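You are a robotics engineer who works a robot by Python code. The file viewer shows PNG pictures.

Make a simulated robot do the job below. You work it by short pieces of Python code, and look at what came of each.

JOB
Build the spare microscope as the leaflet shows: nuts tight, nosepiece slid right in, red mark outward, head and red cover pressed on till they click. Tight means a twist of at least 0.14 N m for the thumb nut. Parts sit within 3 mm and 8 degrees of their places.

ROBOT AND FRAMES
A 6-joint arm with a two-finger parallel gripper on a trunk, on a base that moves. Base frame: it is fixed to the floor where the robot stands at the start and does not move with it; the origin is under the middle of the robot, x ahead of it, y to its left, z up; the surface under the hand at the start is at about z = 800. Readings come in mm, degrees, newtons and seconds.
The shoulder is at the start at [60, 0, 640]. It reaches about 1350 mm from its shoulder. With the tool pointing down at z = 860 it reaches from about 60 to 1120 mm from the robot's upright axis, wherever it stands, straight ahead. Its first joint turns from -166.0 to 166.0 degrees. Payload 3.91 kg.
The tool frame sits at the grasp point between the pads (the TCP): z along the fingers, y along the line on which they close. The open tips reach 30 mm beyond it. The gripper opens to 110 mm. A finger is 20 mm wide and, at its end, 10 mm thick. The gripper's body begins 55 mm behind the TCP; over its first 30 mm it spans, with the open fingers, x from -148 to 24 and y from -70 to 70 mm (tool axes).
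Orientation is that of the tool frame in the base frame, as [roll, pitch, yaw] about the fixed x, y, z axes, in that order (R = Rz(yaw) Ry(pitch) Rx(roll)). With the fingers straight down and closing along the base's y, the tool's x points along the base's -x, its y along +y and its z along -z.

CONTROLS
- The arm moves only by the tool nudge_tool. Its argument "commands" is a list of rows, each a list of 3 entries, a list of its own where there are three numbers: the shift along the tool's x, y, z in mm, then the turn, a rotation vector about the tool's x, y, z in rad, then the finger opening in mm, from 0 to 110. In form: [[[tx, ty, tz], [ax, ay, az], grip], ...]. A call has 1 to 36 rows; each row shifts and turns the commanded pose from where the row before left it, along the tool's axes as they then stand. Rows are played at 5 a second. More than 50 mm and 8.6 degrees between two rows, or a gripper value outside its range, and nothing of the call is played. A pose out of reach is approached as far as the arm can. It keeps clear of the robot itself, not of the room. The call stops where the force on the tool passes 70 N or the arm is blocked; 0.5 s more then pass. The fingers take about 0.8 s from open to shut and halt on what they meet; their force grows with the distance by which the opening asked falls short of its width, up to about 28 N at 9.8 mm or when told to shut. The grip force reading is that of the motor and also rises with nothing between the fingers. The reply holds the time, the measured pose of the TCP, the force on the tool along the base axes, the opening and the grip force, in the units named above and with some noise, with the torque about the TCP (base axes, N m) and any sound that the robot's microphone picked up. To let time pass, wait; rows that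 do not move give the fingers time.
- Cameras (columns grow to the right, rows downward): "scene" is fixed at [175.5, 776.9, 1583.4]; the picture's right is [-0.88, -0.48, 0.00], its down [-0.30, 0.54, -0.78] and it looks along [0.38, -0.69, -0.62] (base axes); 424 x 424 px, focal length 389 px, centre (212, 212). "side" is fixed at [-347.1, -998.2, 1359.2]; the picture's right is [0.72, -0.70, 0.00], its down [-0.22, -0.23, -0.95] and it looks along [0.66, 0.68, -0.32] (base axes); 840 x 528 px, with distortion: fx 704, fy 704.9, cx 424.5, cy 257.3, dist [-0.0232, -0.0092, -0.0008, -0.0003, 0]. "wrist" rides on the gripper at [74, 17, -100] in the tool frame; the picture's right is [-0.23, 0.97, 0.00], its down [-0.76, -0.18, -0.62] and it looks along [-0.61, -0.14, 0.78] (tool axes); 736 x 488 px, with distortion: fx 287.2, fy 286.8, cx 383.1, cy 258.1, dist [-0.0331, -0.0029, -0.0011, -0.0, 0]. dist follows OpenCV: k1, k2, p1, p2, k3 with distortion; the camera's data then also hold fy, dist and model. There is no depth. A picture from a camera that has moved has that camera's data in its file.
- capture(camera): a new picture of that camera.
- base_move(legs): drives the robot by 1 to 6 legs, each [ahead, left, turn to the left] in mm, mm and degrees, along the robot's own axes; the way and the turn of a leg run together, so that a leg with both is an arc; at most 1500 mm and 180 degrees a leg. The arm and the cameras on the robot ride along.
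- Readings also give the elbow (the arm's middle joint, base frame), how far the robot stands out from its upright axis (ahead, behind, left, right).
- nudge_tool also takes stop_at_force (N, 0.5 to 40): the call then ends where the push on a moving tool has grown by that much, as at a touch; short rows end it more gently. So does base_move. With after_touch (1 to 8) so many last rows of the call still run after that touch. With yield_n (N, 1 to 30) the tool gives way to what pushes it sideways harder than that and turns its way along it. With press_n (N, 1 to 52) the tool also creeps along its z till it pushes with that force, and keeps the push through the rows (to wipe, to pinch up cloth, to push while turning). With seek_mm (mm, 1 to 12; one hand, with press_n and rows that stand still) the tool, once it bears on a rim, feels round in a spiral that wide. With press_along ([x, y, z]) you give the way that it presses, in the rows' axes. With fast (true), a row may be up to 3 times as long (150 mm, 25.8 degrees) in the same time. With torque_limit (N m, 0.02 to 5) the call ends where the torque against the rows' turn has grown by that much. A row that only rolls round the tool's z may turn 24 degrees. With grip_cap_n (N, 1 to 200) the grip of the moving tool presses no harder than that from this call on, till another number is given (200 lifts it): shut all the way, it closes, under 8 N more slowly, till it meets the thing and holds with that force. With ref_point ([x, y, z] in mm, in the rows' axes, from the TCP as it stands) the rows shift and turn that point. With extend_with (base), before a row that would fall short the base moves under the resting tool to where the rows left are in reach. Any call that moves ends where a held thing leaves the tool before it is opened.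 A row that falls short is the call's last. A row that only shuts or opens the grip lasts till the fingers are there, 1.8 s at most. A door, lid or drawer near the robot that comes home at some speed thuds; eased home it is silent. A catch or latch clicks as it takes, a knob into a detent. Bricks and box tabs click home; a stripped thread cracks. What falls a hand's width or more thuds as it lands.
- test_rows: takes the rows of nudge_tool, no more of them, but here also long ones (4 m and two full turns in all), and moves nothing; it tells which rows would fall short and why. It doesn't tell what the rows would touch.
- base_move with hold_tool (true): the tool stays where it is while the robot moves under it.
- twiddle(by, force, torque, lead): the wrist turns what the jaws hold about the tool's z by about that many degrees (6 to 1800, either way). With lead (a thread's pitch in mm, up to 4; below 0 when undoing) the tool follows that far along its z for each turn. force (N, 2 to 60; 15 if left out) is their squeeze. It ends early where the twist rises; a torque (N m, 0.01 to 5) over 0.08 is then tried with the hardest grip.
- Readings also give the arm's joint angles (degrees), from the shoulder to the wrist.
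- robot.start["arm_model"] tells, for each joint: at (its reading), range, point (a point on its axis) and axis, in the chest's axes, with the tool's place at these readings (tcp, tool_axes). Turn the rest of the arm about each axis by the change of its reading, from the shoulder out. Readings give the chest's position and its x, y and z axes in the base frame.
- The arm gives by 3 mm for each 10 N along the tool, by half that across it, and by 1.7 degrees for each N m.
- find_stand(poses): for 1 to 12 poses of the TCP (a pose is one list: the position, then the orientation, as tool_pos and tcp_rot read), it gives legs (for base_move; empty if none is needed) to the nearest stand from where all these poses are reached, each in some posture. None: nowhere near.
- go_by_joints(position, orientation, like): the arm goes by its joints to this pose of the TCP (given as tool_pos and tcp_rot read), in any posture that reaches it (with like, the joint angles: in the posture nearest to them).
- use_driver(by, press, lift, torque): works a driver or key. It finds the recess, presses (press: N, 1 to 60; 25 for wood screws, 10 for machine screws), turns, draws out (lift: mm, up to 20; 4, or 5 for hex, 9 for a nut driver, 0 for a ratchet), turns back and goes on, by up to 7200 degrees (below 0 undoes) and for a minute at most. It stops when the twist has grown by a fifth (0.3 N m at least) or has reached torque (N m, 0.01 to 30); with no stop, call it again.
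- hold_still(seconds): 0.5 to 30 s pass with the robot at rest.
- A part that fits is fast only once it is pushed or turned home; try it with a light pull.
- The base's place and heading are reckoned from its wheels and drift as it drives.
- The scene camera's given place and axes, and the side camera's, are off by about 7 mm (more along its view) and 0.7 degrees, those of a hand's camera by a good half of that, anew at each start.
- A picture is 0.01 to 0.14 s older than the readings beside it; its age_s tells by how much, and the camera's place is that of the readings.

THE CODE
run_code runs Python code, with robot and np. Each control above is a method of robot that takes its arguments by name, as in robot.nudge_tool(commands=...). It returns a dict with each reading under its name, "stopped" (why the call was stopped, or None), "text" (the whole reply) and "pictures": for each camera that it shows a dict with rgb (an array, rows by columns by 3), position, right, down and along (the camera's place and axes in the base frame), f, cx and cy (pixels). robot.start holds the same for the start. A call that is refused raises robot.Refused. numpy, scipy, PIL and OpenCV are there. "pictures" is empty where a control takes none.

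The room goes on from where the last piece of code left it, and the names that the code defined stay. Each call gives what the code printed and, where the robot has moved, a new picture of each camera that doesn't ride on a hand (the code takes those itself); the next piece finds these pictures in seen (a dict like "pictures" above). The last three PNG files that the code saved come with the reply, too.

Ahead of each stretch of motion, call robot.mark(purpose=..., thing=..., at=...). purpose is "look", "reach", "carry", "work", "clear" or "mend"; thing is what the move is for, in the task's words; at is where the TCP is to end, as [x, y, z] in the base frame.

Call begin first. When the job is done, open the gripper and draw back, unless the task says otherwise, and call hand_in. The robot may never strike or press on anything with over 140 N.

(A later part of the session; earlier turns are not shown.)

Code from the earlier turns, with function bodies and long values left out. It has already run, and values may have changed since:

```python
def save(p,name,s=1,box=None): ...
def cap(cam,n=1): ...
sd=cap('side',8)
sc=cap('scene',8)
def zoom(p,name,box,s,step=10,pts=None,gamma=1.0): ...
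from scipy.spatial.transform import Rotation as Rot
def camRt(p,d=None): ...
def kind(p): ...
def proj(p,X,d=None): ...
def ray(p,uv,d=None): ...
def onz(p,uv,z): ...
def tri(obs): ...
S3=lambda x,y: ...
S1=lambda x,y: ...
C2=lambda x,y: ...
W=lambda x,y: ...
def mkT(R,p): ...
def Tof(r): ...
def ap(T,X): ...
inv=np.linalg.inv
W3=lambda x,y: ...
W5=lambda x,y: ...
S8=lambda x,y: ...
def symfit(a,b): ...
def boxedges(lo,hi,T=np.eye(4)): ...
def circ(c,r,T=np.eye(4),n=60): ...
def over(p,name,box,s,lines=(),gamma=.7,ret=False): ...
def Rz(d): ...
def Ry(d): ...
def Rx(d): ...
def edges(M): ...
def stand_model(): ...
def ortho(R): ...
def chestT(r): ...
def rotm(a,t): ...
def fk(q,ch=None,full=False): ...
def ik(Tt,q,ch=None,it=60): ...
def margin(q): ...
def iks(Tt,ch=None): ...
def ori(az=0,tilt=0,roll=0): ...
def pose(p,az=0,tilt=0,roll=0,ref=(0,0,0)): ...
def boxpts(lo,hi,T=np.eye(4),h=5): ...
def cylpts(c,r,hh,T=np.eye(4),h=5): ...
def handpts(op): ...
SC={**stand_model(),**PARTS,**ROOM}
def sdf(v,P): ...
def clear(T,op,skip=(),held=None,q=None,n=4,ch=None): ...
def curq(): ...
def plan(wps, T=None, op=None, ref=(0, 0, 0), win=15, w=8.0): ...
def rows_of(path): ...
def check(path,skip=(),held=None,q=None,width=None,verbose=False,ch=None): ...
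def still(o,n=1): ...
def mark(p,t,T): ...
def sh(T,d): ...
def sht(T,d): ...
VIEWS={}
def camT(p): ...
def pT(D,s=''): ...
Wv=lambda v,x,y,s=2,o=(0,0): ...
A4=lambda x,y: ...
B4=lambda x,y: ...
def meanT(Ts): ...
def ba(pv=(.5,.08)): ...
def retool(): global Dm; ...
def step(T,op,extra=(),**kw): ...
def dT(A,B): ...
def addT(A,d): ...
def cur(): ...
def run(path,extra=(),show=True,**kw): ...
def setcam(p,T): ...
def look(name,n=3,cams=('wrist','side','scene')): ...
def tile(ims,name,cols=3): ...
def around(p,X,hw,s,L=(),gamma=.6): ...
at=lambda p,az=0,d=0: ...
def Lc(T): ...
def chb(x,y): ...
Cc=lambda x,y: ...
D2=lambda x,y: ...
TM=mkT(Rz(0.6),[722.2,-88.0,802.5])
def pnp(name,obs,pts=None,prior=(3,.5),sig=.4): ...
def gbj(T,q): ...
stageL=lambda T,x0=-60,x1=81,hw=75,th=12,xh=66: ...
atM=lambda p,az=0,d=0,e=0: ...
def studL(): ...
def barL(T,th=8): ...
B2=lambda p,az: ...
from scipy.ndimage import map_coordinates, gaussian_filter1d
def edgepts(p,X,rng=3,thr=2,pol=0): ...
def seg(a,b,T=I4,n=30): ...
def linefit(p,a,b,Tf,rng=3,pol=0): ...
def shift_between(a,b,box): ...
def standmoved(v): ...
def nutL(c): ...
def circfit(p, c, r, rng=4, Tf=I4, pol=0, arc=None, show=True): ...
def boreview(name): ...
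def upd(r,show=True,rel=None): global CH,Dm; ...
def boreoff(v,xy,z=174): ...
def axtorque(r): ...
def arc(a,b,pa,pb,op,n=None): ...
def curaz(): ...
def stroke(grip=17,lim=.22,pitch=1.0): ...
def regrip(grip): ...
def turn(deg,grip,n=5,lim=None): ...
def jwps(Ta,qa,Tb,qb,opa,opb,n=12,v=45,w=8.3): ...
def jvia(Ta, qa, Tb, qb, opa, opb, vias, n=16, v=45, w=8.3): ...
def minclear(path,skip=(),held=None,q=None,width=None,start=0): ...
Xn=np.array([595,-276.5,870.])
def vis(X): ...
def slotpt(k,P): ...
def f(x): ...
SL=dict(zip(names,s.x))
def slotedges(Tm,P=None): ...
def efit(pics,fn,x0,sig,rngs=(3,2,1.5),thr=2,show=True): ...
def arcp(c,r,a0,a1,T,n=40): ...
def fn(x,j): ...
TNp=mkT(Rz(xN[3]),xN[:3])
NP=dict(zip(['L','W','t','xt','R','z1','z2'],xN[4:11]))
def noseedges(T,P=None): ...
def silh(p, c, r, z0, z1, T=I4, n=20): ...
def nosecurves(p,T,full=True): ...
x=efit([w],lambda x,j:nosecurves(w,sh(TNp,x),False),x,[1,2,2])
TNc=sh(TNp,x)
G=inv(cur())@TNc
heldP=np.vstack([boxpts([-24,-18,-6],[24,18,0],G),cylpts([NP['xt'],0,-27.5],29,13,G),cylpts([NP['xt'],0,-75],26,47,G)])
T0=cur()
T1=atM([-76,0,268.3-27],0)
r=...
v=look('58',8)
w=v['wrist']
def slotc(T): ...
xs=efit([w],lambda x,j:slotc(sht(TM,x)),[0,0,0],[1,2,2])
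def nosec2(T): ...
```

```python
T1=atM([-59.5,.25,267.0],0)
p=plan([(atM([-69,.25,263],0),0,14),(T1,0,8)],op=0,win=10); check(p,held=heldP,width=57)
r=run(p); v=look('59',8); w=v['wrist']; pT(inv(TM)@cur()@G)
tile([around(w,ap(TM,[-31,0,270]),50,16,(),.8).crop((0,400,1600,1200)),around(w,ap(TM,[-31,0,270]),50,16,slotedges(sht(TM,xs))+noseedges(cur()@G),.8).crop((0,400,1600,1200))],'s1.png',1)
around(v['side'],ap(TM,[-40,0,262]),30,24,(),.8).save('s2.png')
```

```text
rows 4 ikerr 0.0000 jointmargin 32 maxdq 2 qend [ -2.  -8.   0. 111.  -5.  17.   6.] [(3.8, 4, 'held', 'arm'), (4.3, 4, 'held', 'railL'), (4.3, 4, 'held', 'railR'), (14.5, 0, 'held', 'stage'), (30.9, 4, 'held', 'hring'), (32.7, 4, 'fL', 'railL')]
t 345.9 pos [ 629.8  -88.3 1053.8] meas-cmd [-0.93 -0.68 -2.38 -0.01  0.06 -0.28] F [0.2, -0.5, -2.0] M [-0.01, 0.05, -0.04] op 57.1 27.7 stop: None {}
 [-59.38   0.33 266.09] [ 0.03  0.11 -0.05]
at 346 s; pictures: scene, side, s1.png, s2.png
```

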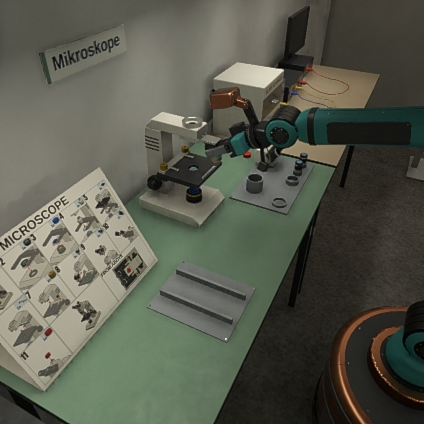

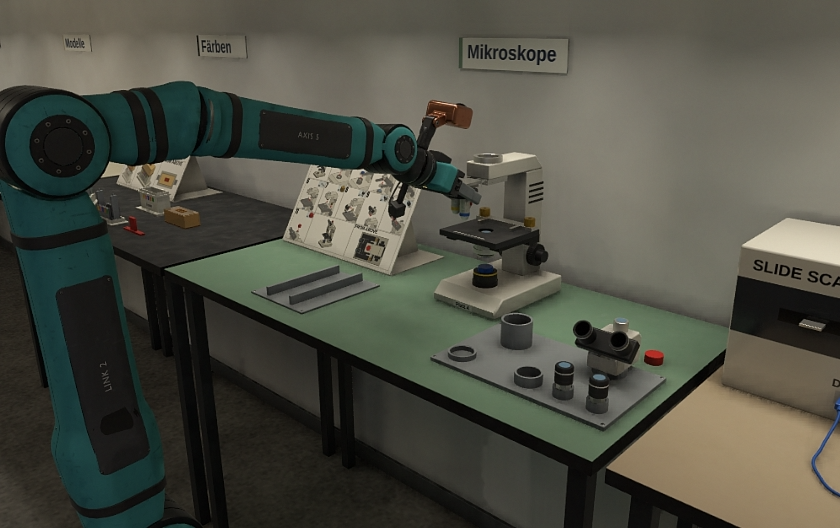

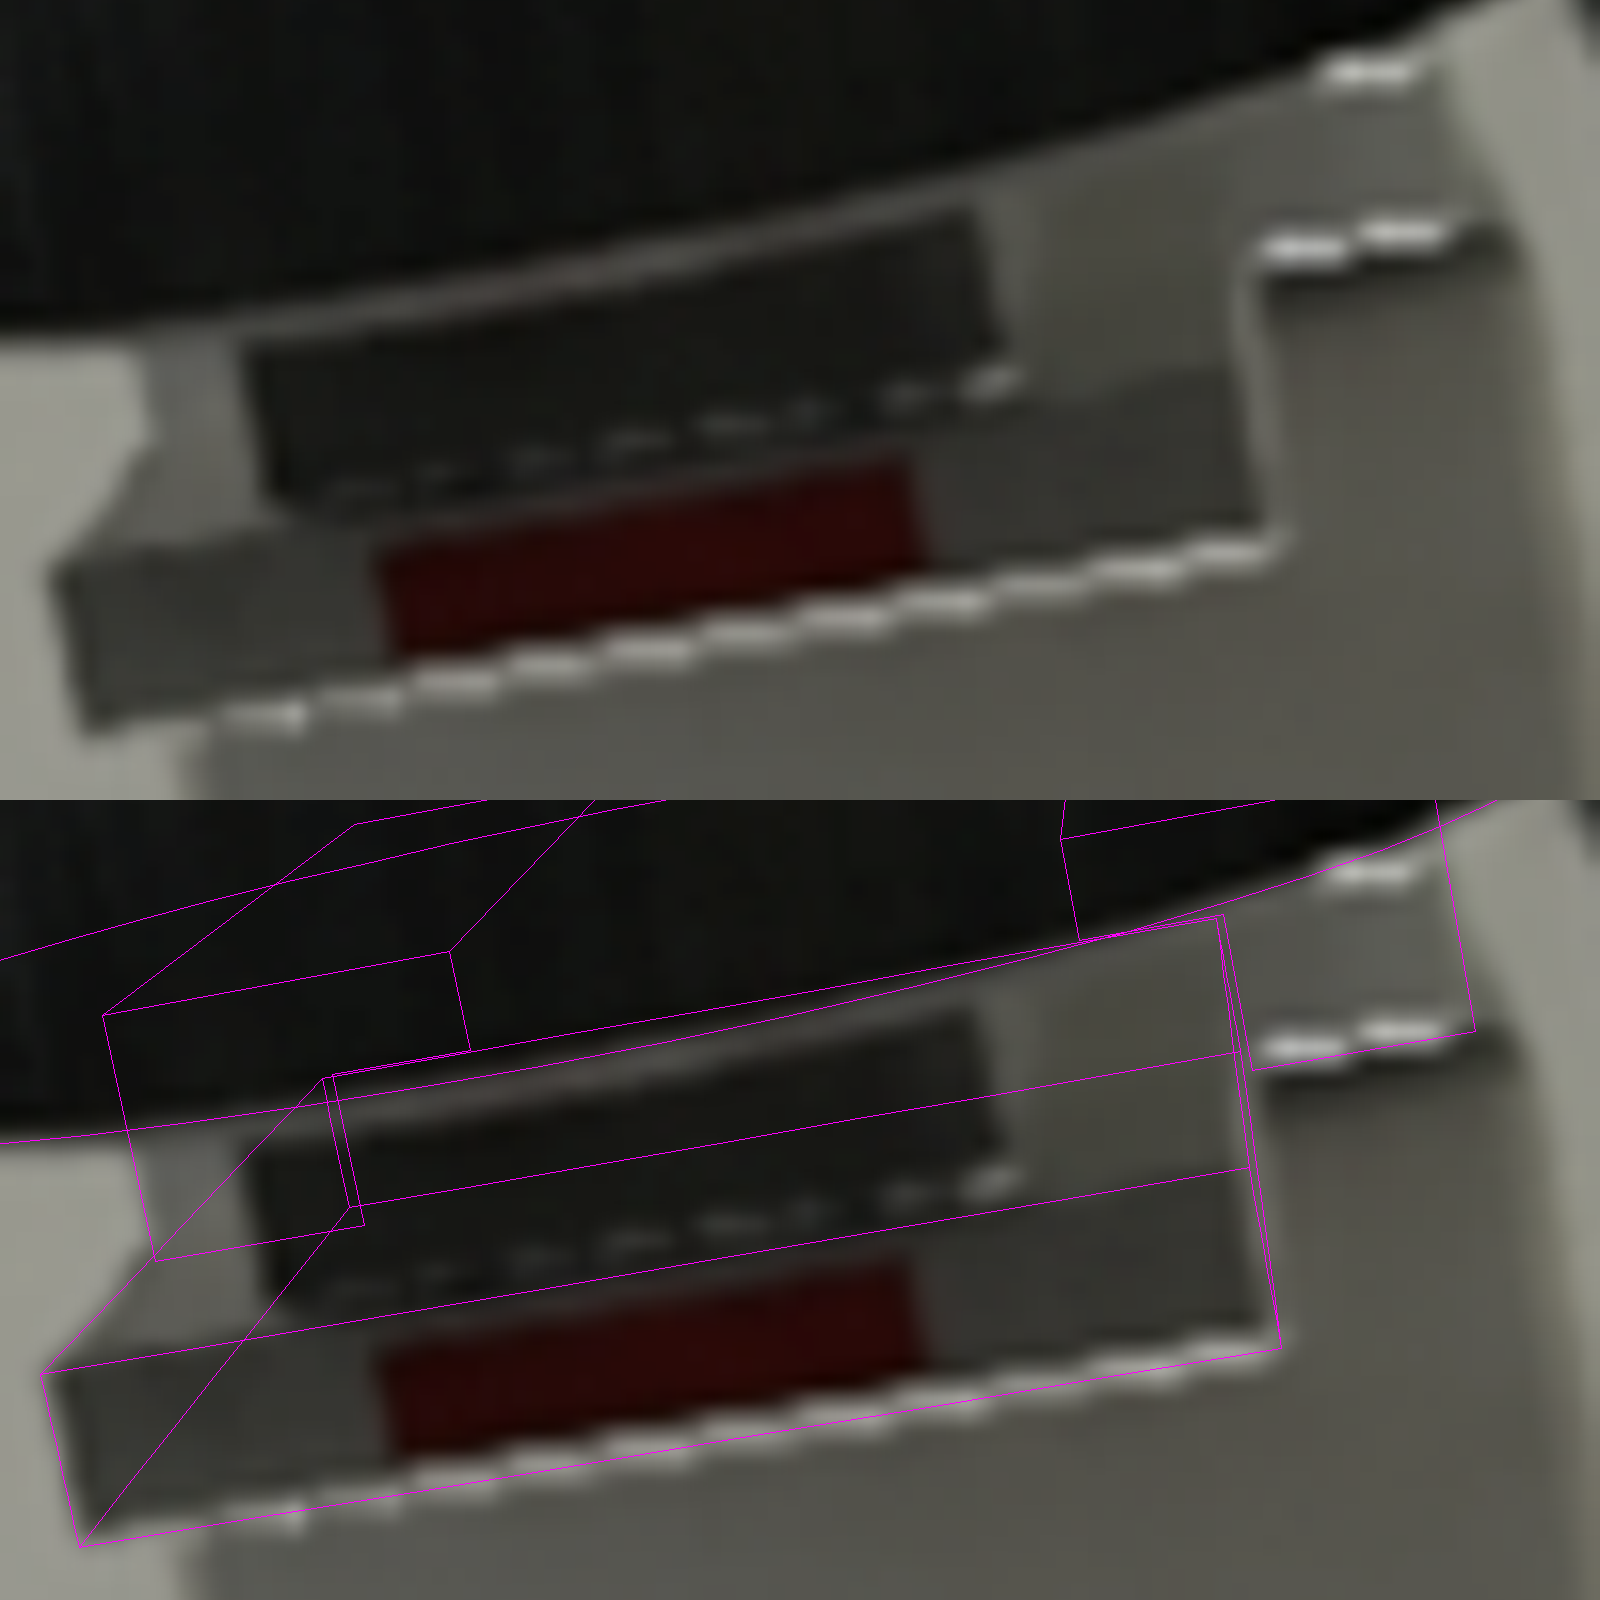

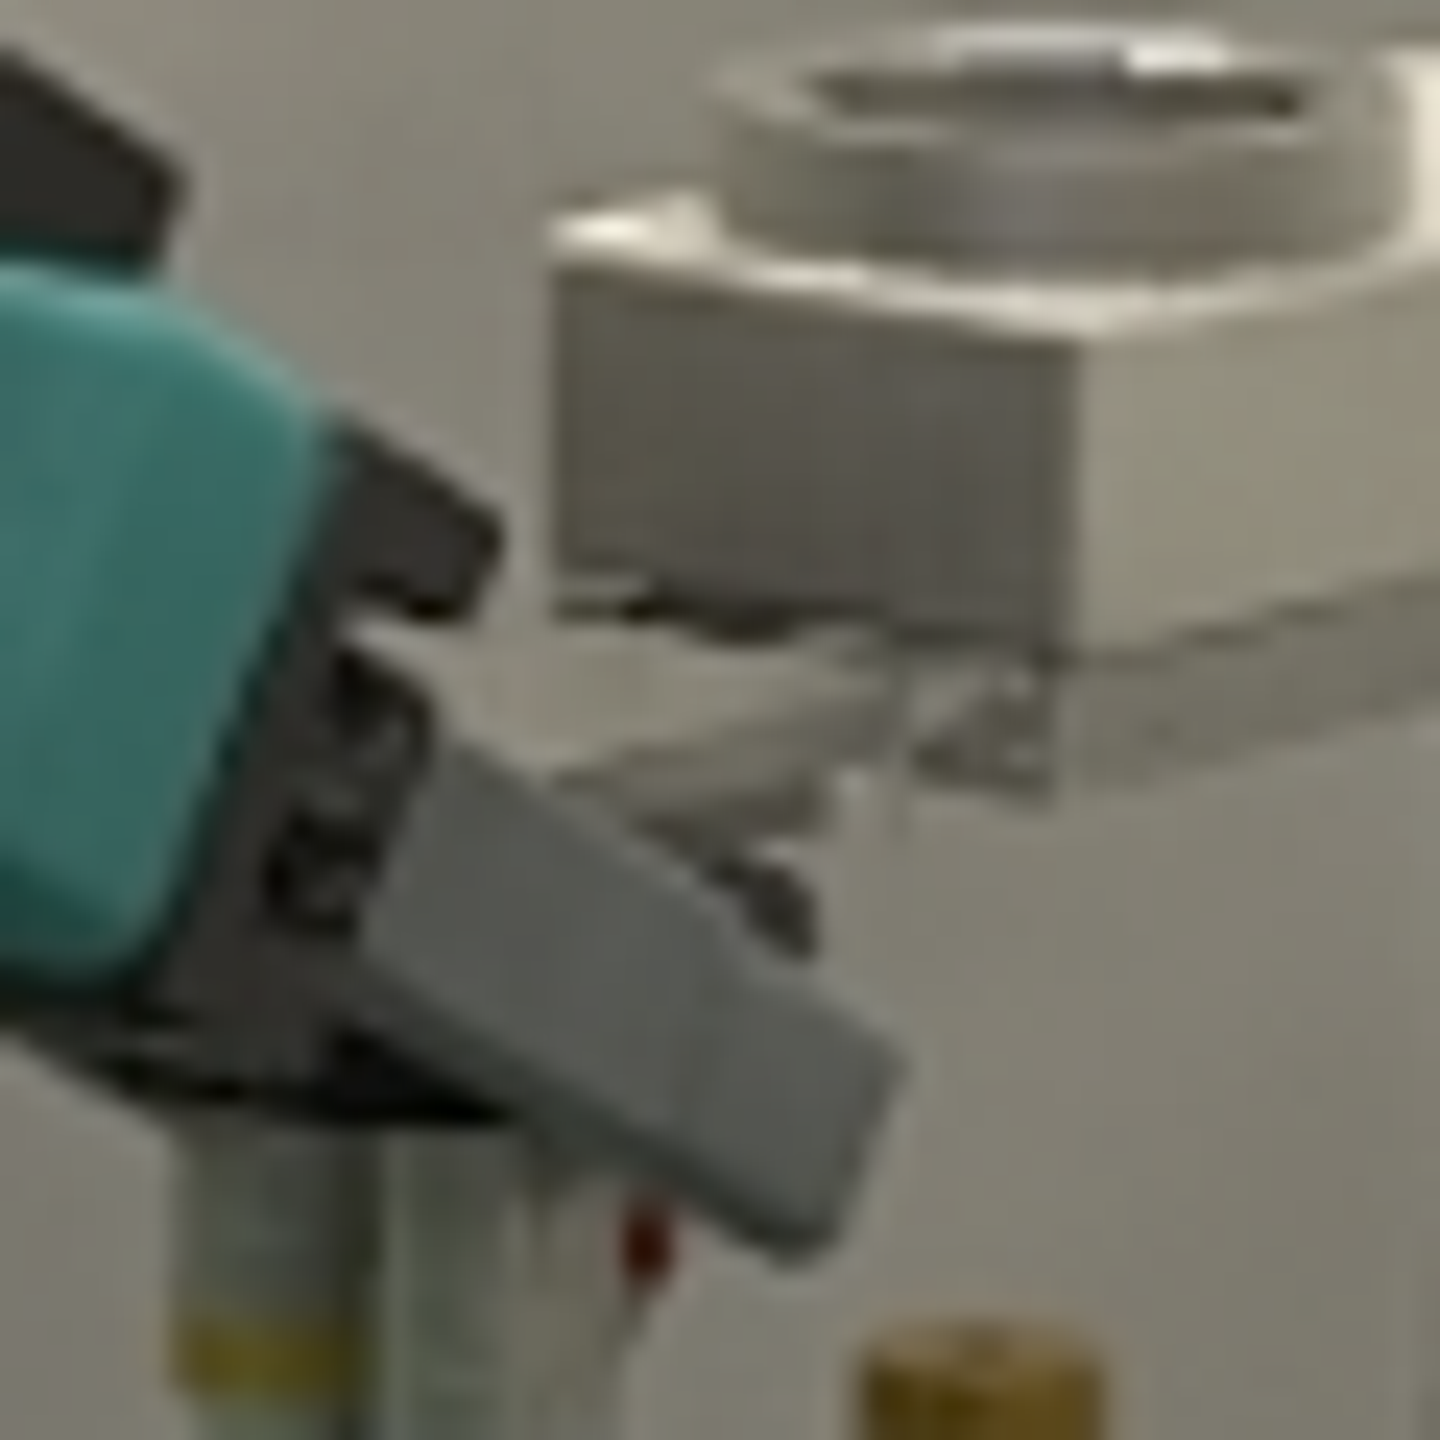

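```python
def hl(p,T,x,y0,y1,z,rg=2.0):
    # height of a bright line on plane x in frame T
    zs=np.arange(z-rg,z+rg,.05); ys=np.linspace(y0,y1,40)
    P=np.stack(np.meshgrid([x],ys,zs,indexing='ij'),-1)[0]; uv=proj(p,ap(T,P.reshape(-1,3)))-.5
    I=map_coordinates(p['rgb'].mean(2),[uv[:,1],uv[:,0]],order=1).reshape(len(ys),len(zs)).mean(0)
    return zs[gaussian_filter1d(I,3).argmax()]
def slotrel(v):
    w=v['wrist']; T=v['T']@G; xx=ap(inv(T)@TM,[SL['xf'],22,267])[0]
    a=hl(w,T,xx,19.3,25.8,.5); b=hl(w,T,-NP['L'],-8,16,0)
    print('slot front at plate x %.1f; rail highlight z %.2f; plate highlight z %.2f'%(xx,a,b))
slotrel(v); print(hl(VIEWS['58']['wrist'],TM,SL['xf'],19.3,25.8,267.5),hl(VIEWS['58']['wrist'],TM,SL['xf'],19.3,25.8,261),hl(VIEWS['58']['wrist'],TM,SL['xf'],-19.3,-25.8,267.5))
ex=TM[:3,0]
r=step(sh(cur(),1.6*ex+[0,0,.7]),0); v=look('60',8); pT(inv(TM)@cur()@G); slotrel(v)
```

```text
slot front at plate x 28.2; rail highlight z 1.00; plate highlight z -0.05
266.95000000000033 260.60000000000036 266.7500000000003
t 346.4 pos [ 631.1  -88.  1054.8] meas-cmd [-1.39 -0.43 -1.85 -0.04  0.03 -0.28] F [0.6, 0.5, -2.4] M [0.03, 0.02, 0.03] op 57.1 27.6 stop: None {}
 [-58.15   0.57 267.12] [ 0.01  0.1  -0.06]
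slot front at plate x 26.9; rail highlight z -0.30; plate highlight z -0.05
at 346 s; pictures: scene, side
```

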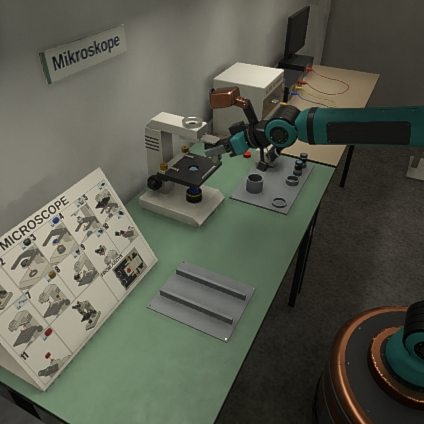

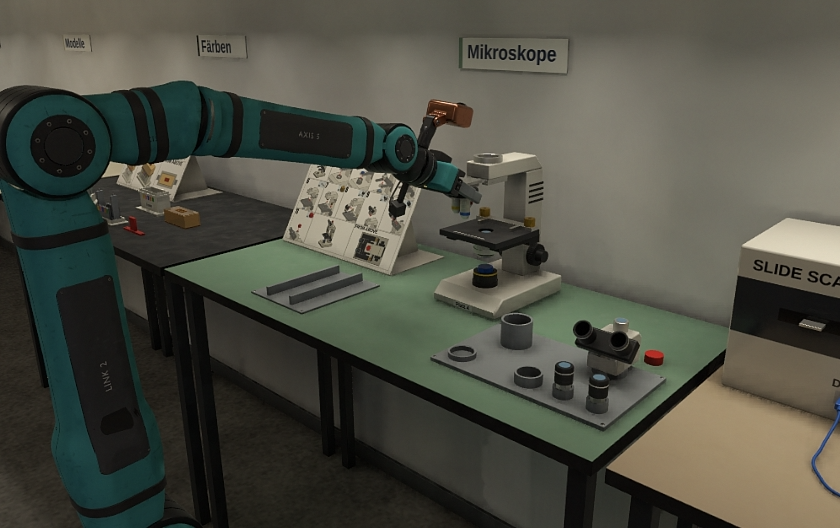

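```python
mark('work','nosepiece',atM([1,0,267],0))
T=cur(); d=np.array([0,-.1,-.4])
r=run([(T,0)]+[(sh(T,d+x_*ex),0) for x_ in(1,2,3.2,4.6,6.5,9,12)],stop_at_force=4)
v=look('61',8); pT(inv(TM)@cur()@G); slotrel(v); w=v['wrist']
tile([around(w,ap(cur()@G,[0,0,0]),66,6,slotedges(sht(TM,xs))+noseedges(cur()@G),.7),around(v['side'],ap(TM,[-40,0,262]),33,12,(),.8)],'s1.png',2)
```

```text
t 348.5 pos [ 644.1  -88.  1054.3] meas-cmd [-0.08 -0.53 -2.08 -0.01  0.06 -0.29] F [0.0, -0.5, -2.1] M [0.04, 0.05, 0.03] op 57.1 27.6 stop: None {}
 [-45.09   0.45 266.56] [ 0.03  0.13 -0.07]
slot front at plate x 13.9; rail highlight z 0.65; plate highlight z -0.10
at 348 s; pictures: scene, side, s1.png
```

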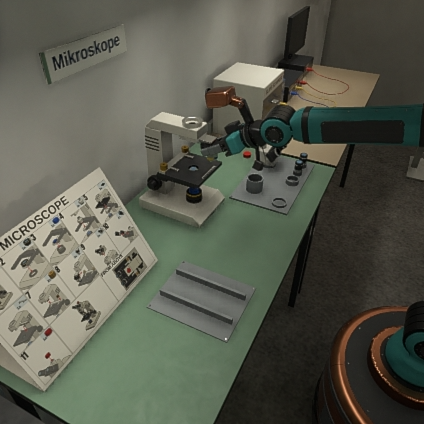

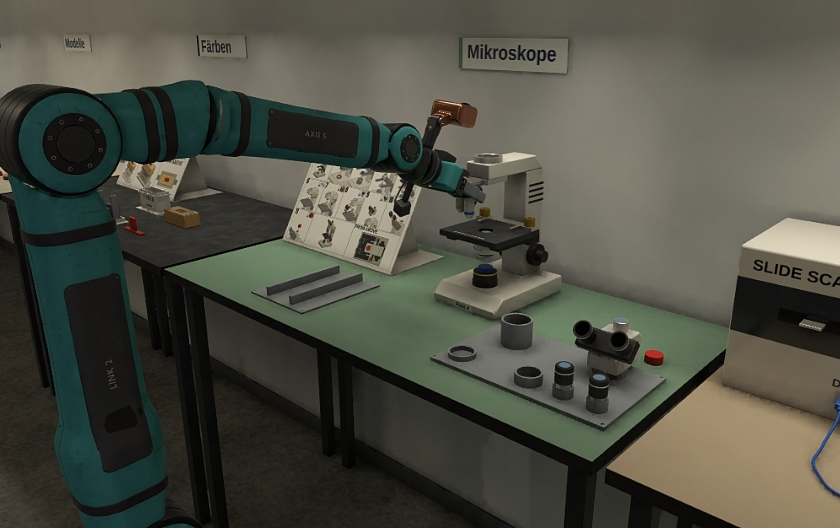

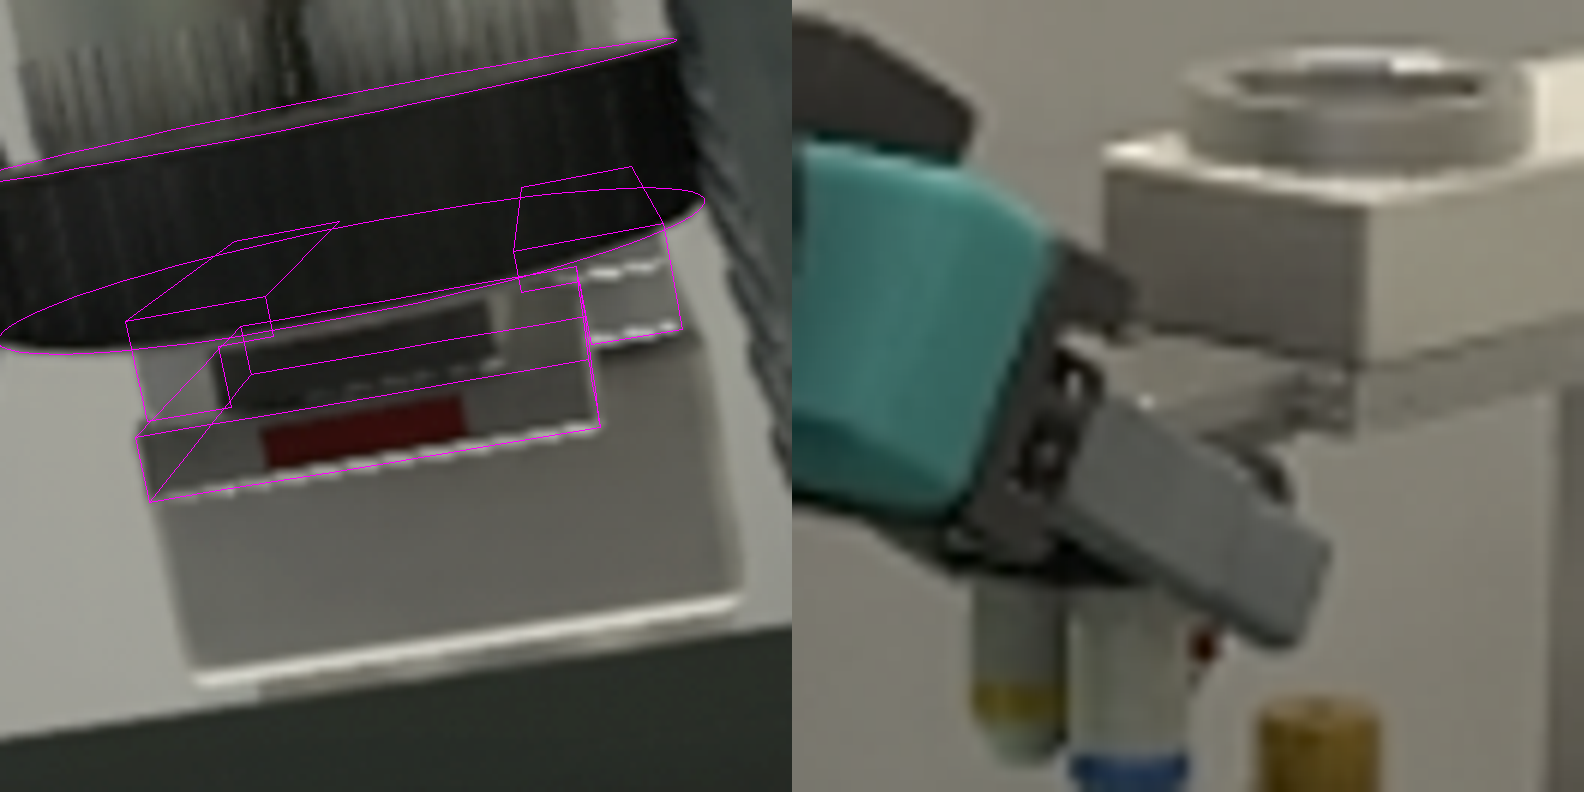

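```python
T=cur(); d=np.array([0,0,.1])
r=run([(T,0)]+[(sh(T,d+x_*ex),0) for x_ in(4,9,14,19,24,29,34,38,41,43,44.5,46,47.2,48.4)],stop_at_force=6)
print(r['text'][:400])
v=look('62',8); pT(inv(TM)@cur()@G); slotrel(v); w=v['wrist']
tile([around(w,ap(cur()@G,[0,0,0]),80,5,slotedges(sht(TM,xs))+noseedges(cur()@G),.7),around(v['side'],ap(TM,[-20,0,262]),33,12,(),.8)],'s1.png',2)
```

```text
t 351.4 pos [ 687.5  -87.  1054. ] meas-cmd None F [-0.1, -1.6, -3.7] M [-0.04, 0.08, 0.0] op 57.1 28.0 stop: stopped in row 12: the force on the tool changed by as much as was asked; the commanded pose now lies on the row's line, as far along as the tool got {}
t: 351.4
tool_pos: [687.1, -88.3, 1054.0]
tcp_rot: [179.7, 59.9, -179.9]
ft_force: [-0.1, -1.6, -3.7]
moment: [-0.04, 0.08, 0.0]
opening: 57.1
gripper_force: 28.0
joint angles: [-2.1, -3.3, 0.0, 106.0, -5.2, 17.1, 6.1]
elbow: [-39.2, -112.9, 1231.6]
joints allow a turn about the tool's z of: [170.0, -180.0]
robot x, y, heading: [-107.4, -110.6, 0.2]
stands out: [828.0, 305.0, 305.0, 305.0]
chest p
 [ -1.71   0.94 266.31] [ 0.05  0.1  -0.07]
slot front at plate x -29.5; rail highlight z -0.15; plate highlight z -0.10
at 351 s; pictures: scene, side, s1.png
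```

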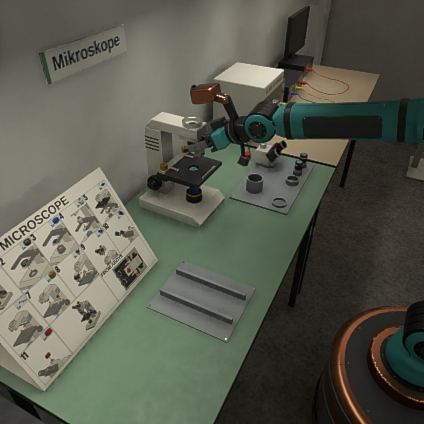

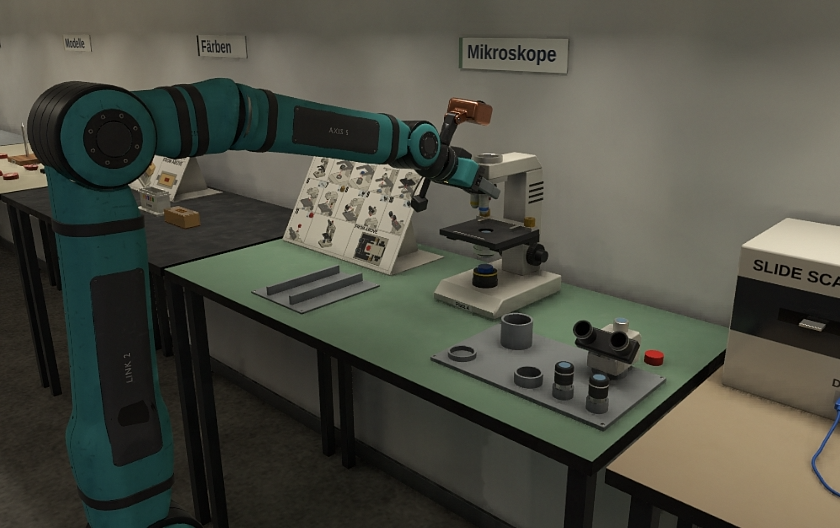

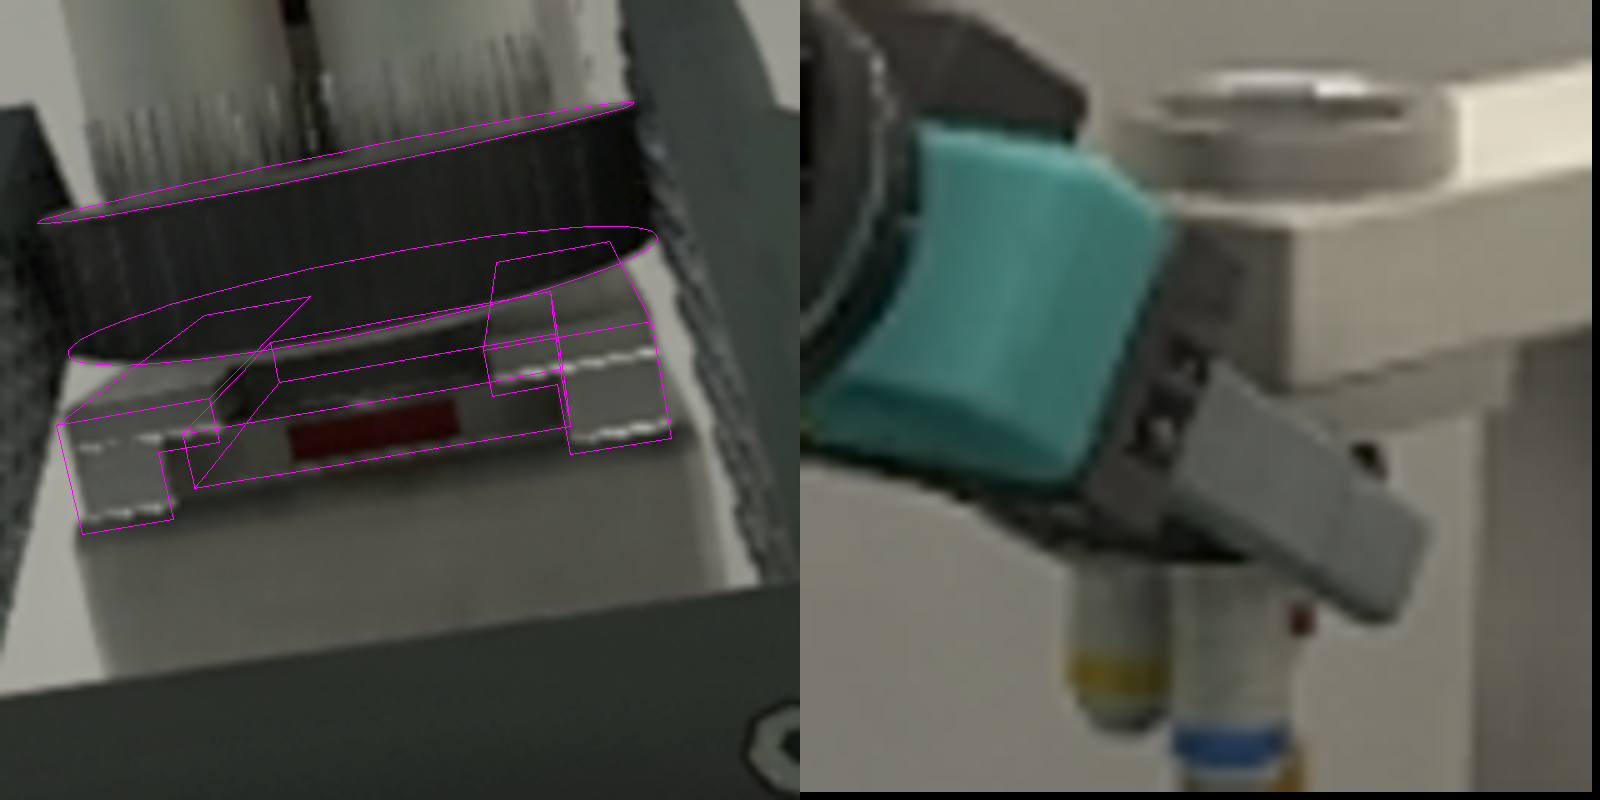

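```python
T=cur()
r=run([(T,0)]+[(sh(T,x_*ex+[0,-.15,-.25*x_]),0) for x_ in(1.1,2.2,3.2)],still(0,2),stop_at_force=20)
v=look('63',8); pT(inv(TM)@cur()@G); w=v['wrist']
for k in('62','63'): 
    ww=VIEWS[k]['wrist']; x=efit([ww],lambda x,j:slotc(sht(TM,x)),[0,.3,-1.8],[2,2,2]); print(ap(inv(sht(TM,x))@VIEWS[k]['T']@G,[0,0,0]))
    efit([ww],lambda x,j:nosec2(VIEWS[k]['T']@G@mkT(Rot.from_rotvec(np.radians(x[3:])).as_matrix(),x[:3]))[:2],[0]*6,[.5,.5,.5,.5,.5,.5])
tile([around(w,ap(cur()@G,[0,0,0]),80,5,noseedges(cur()@G),.7),around(v['side'],ap(TM,[-20,0,262]),33,12,(),.8)],'s1.png',2)
```

```text
t 352.5 pos [ 688.9  -87.3 1053.3] meas-cmd [-2.11 -0.18  0.12 -0.   -0.01 -0.02] F [-1.2, -1.2, -2.0] M [-0.02, 0.05, -0.04] op 57.1 27.4 stop: None {'mean force': [-0.3, -0.49, -2.4]}
 [ -0.31   0.65 265.61] [ 0.05  0.09 -0.08]
fit [ 0.31  0.53 -2.09] 
 sd [0.47 0.1  0.12] n 50 med px 0.11
[ -2.02   0.42 268.4 ]
fit [-0.19  0.13 -0.18 -0.07  0.1  -0.03] 
 sd [0.34 0.29 0.21 0.16 0.29 0.49] n 75 med px 0.10
fit [-0.64  0.27 -2.14] 
 sd [0.45 0.1  0.12] n 50 med px 0.10
[  0.34   0.38 267.75]
fit [-0.17  0.15 -0.19 -0.09  0.13 -0.04] 
 sd [0.34 0.29 0.21 0.16 0.29 0.49] n 75 med px 0.10
at 353 s; pictures: scene, side, s1.png
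```

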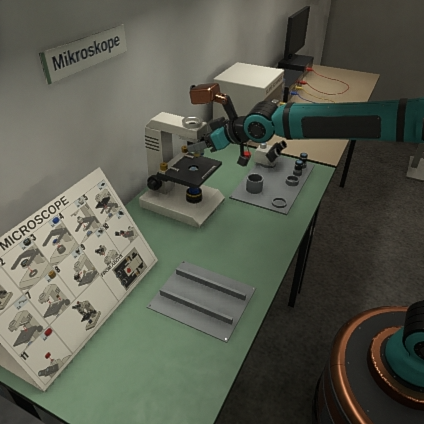

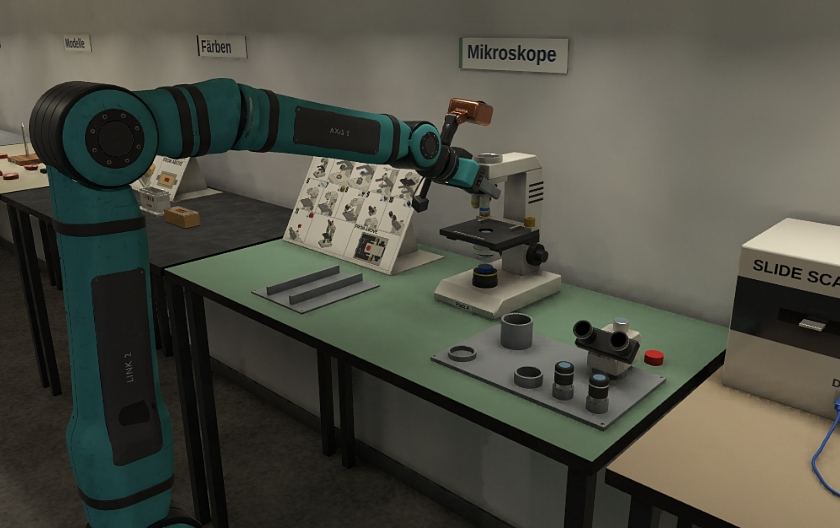

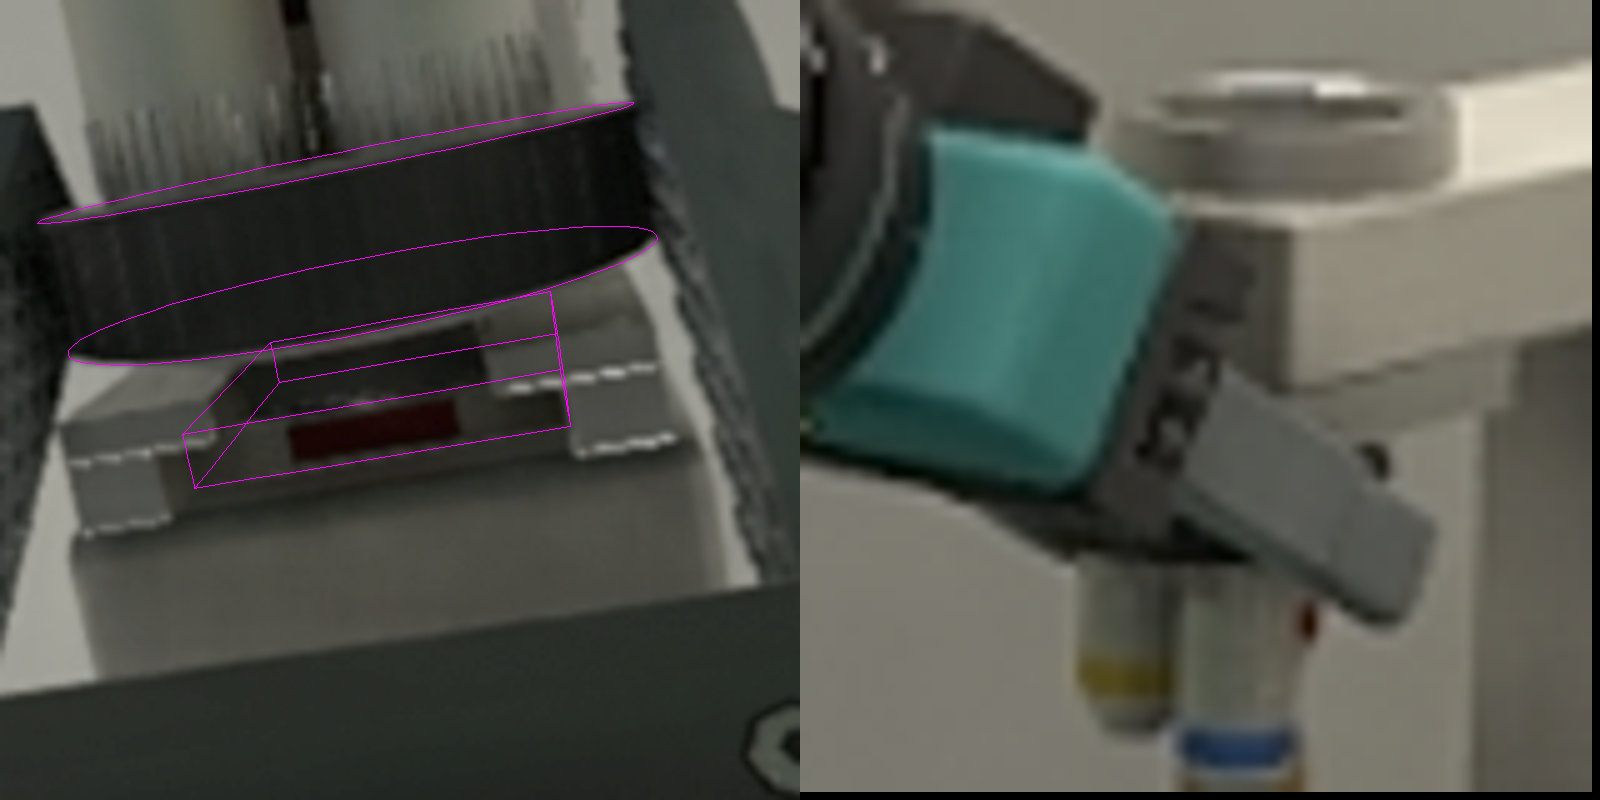

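```python
T=cur()
r=run([(T,0)]+[(sh(T,x_*ex+[0,-.05,-.15*x_]),0) for x_ in(1.0,2.0,3.0)],still(0,2),stop_at_force=20)
v=look('64',8); pT(inv(TM)@cur()@G); w=v['wrist']
for k in('64',): 
    ww=VIEWS[k]['wrist']; x=efit([ww],lambda x,j:slotc(sht(TM,x)),[0,.3,-1.8],[2,2,2]); print(ap(inv(sht(TM,x))@VIEWS[k]['T']@G,[0,0,0]))
    efit([ww],lambda x,j:nosec2(VIEWS[k]['T']@G@mkT(Rot.from_rotvec(np.radians(x[3:])).as_matrix(),x[:3]))[:2],[0]*6,[.5,.5,.5,.5,.5,.5])
tile([around(w,ap(cur()@G,[0,0,0]),80,5,noseedges(cur()@G),.7),around(v['side'],ap(TM,[-20,0,262]),33,12,(),.8)],'s1.png',2)
```

```text
t 353.7 pos [ 690.8  -87.  1053.8] meas-cmd [-3.06  0.22  1.2  -0.06 -0.07  0.21] F [-7.6, -0.5, -4.5] M [0.0, 0.01, 0.14] op 57.1 28.1 stop: None {'mean force': [-7.63, -0.44, -4.24]}
 [  1.6    1.05 266.13] [-0.    0.04  0.11]
fit [-0.08  0.67 -1.81] 
 sd [0.45 0.09 0.12] n 50 med px 0.12
[  1.68   0.38 267.94]
fit [-0.19  0.17 -0.19 -0.08  0.14 -0.04] 
 sd [0.34 0.29 0.21 0.16 0.29 0.49] n 75 med px 0.10
at 354 s; pictures: scene, side, s1.png
```

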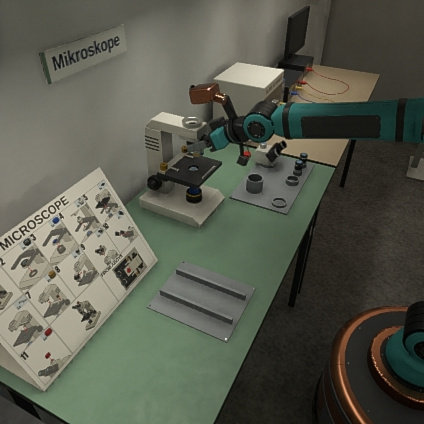

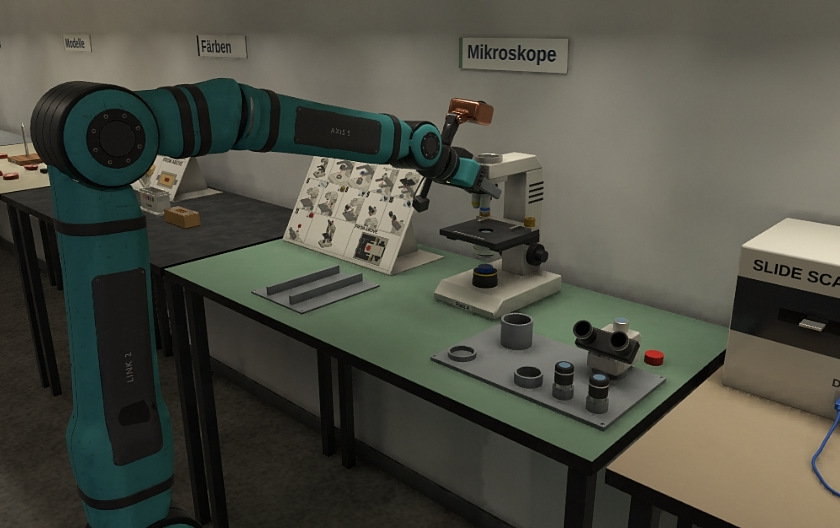

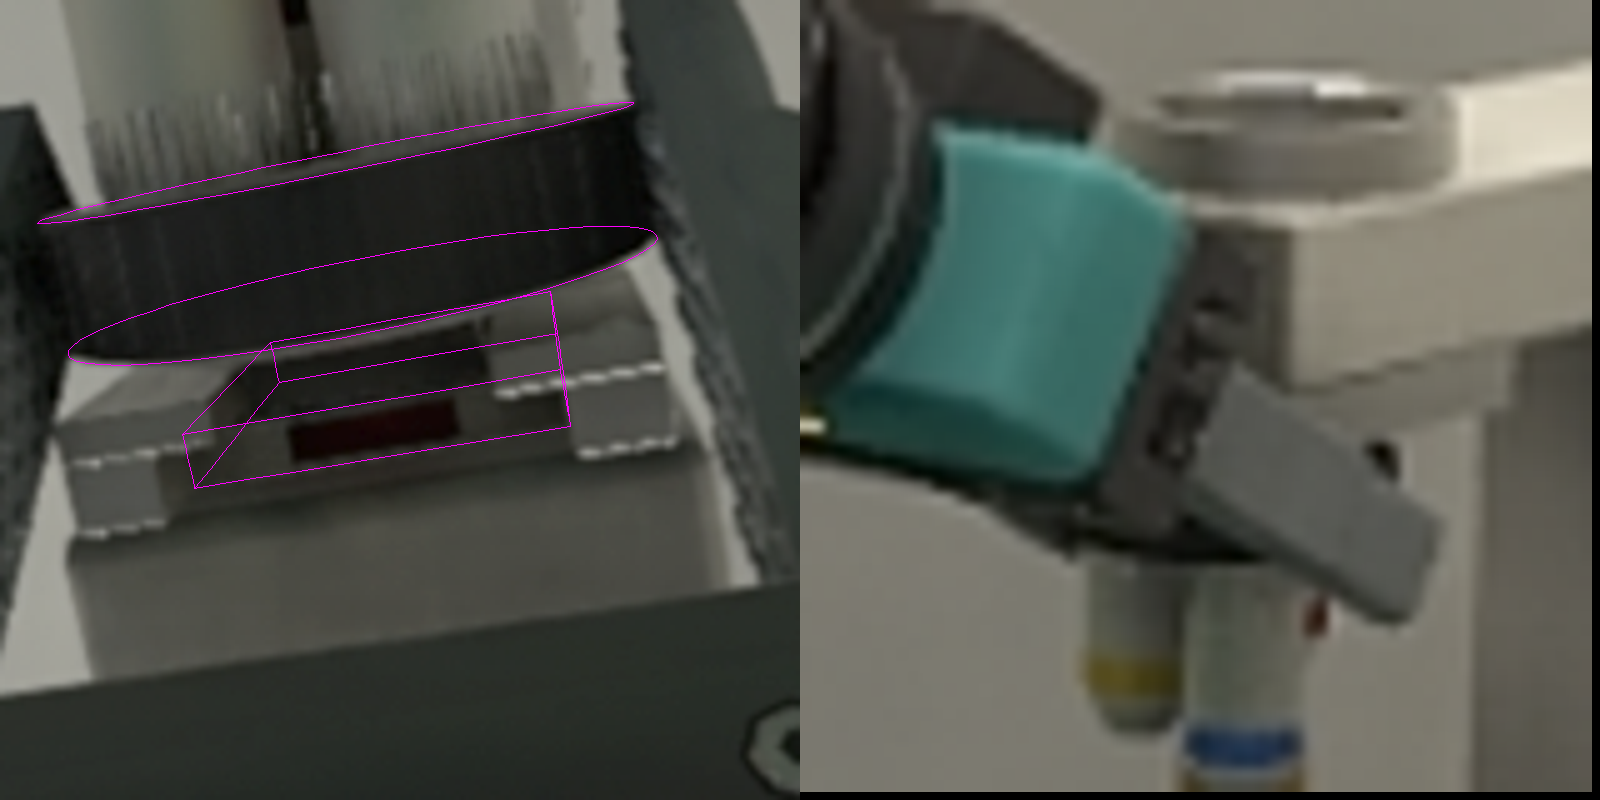

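```python
print(clear(cur(),57.1,n=8))
Xh=np.array([615,-455,865.])
V=vis(Xh)
for o in V: print(o)
tile([around(VIEWS[k]['wrist'],Xh,hw,260/hw,(),.55) for k,hw in [('0',70),('1',100),('2',100),('7',100),('14',90),('55',130)]],'s1.png',3)
tile([around(sd,Xh,50,8,(),.6),around(sc,Xh,25,16,(),.6)],'s2.png',2)
```

```text
[(0.1, 'fR', 'railR'), (2.8, 'fL', 'railL'), (4.9, 'fL', 'arm'), (5.0, 'fR', 'arm'), (33.0, 'motor', 'hring'), (34.9, 'motor', 'arm'), (35.6, 'body', 'arm'), (35.7, 'fR', 'hring')]
('0', 480, array([209., 199.]), array([ 489., -172., 1231.]))
('1', 357, array([143., 196.]), array([ 346., -254.,  990.]))
('2', 353, array([140., 233.]), array([ 317., -265.,  857.]))
('3', 335, array([133., 302.]), array([ 353., -257.,  798.]))
('4', 333, array([132., 302.]), array([ 353., -259.,  801.]))
('7', 296, array([231., 277.]), array([ 365., -296.,  846.]))
('8', 291, array([232., 306.]), array([ 375., -295.,  821.]))
('14', 295, array([310., 192.]), array([ 337., -368.,  818.]))
('15', 276, array([313., 228.]), array([ 364., -368.,  789.]))
('19', 346, array([ 34., 148.]), array([ 409., -179.,  908.]))
('38', 445, array([214., 468.]), array([ 808., -160., 1137.]))
('55', 271, array([157., 259.]), array([ 418., -268.,  868.]))
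('56', 250, array([115., 294.]), array([ 454., -263.,  851.]))
('57', 250, array([116., 295.]), array([ 453., -263.,  851.]))
at 354 s; pictures: s1.png, s2.png
```

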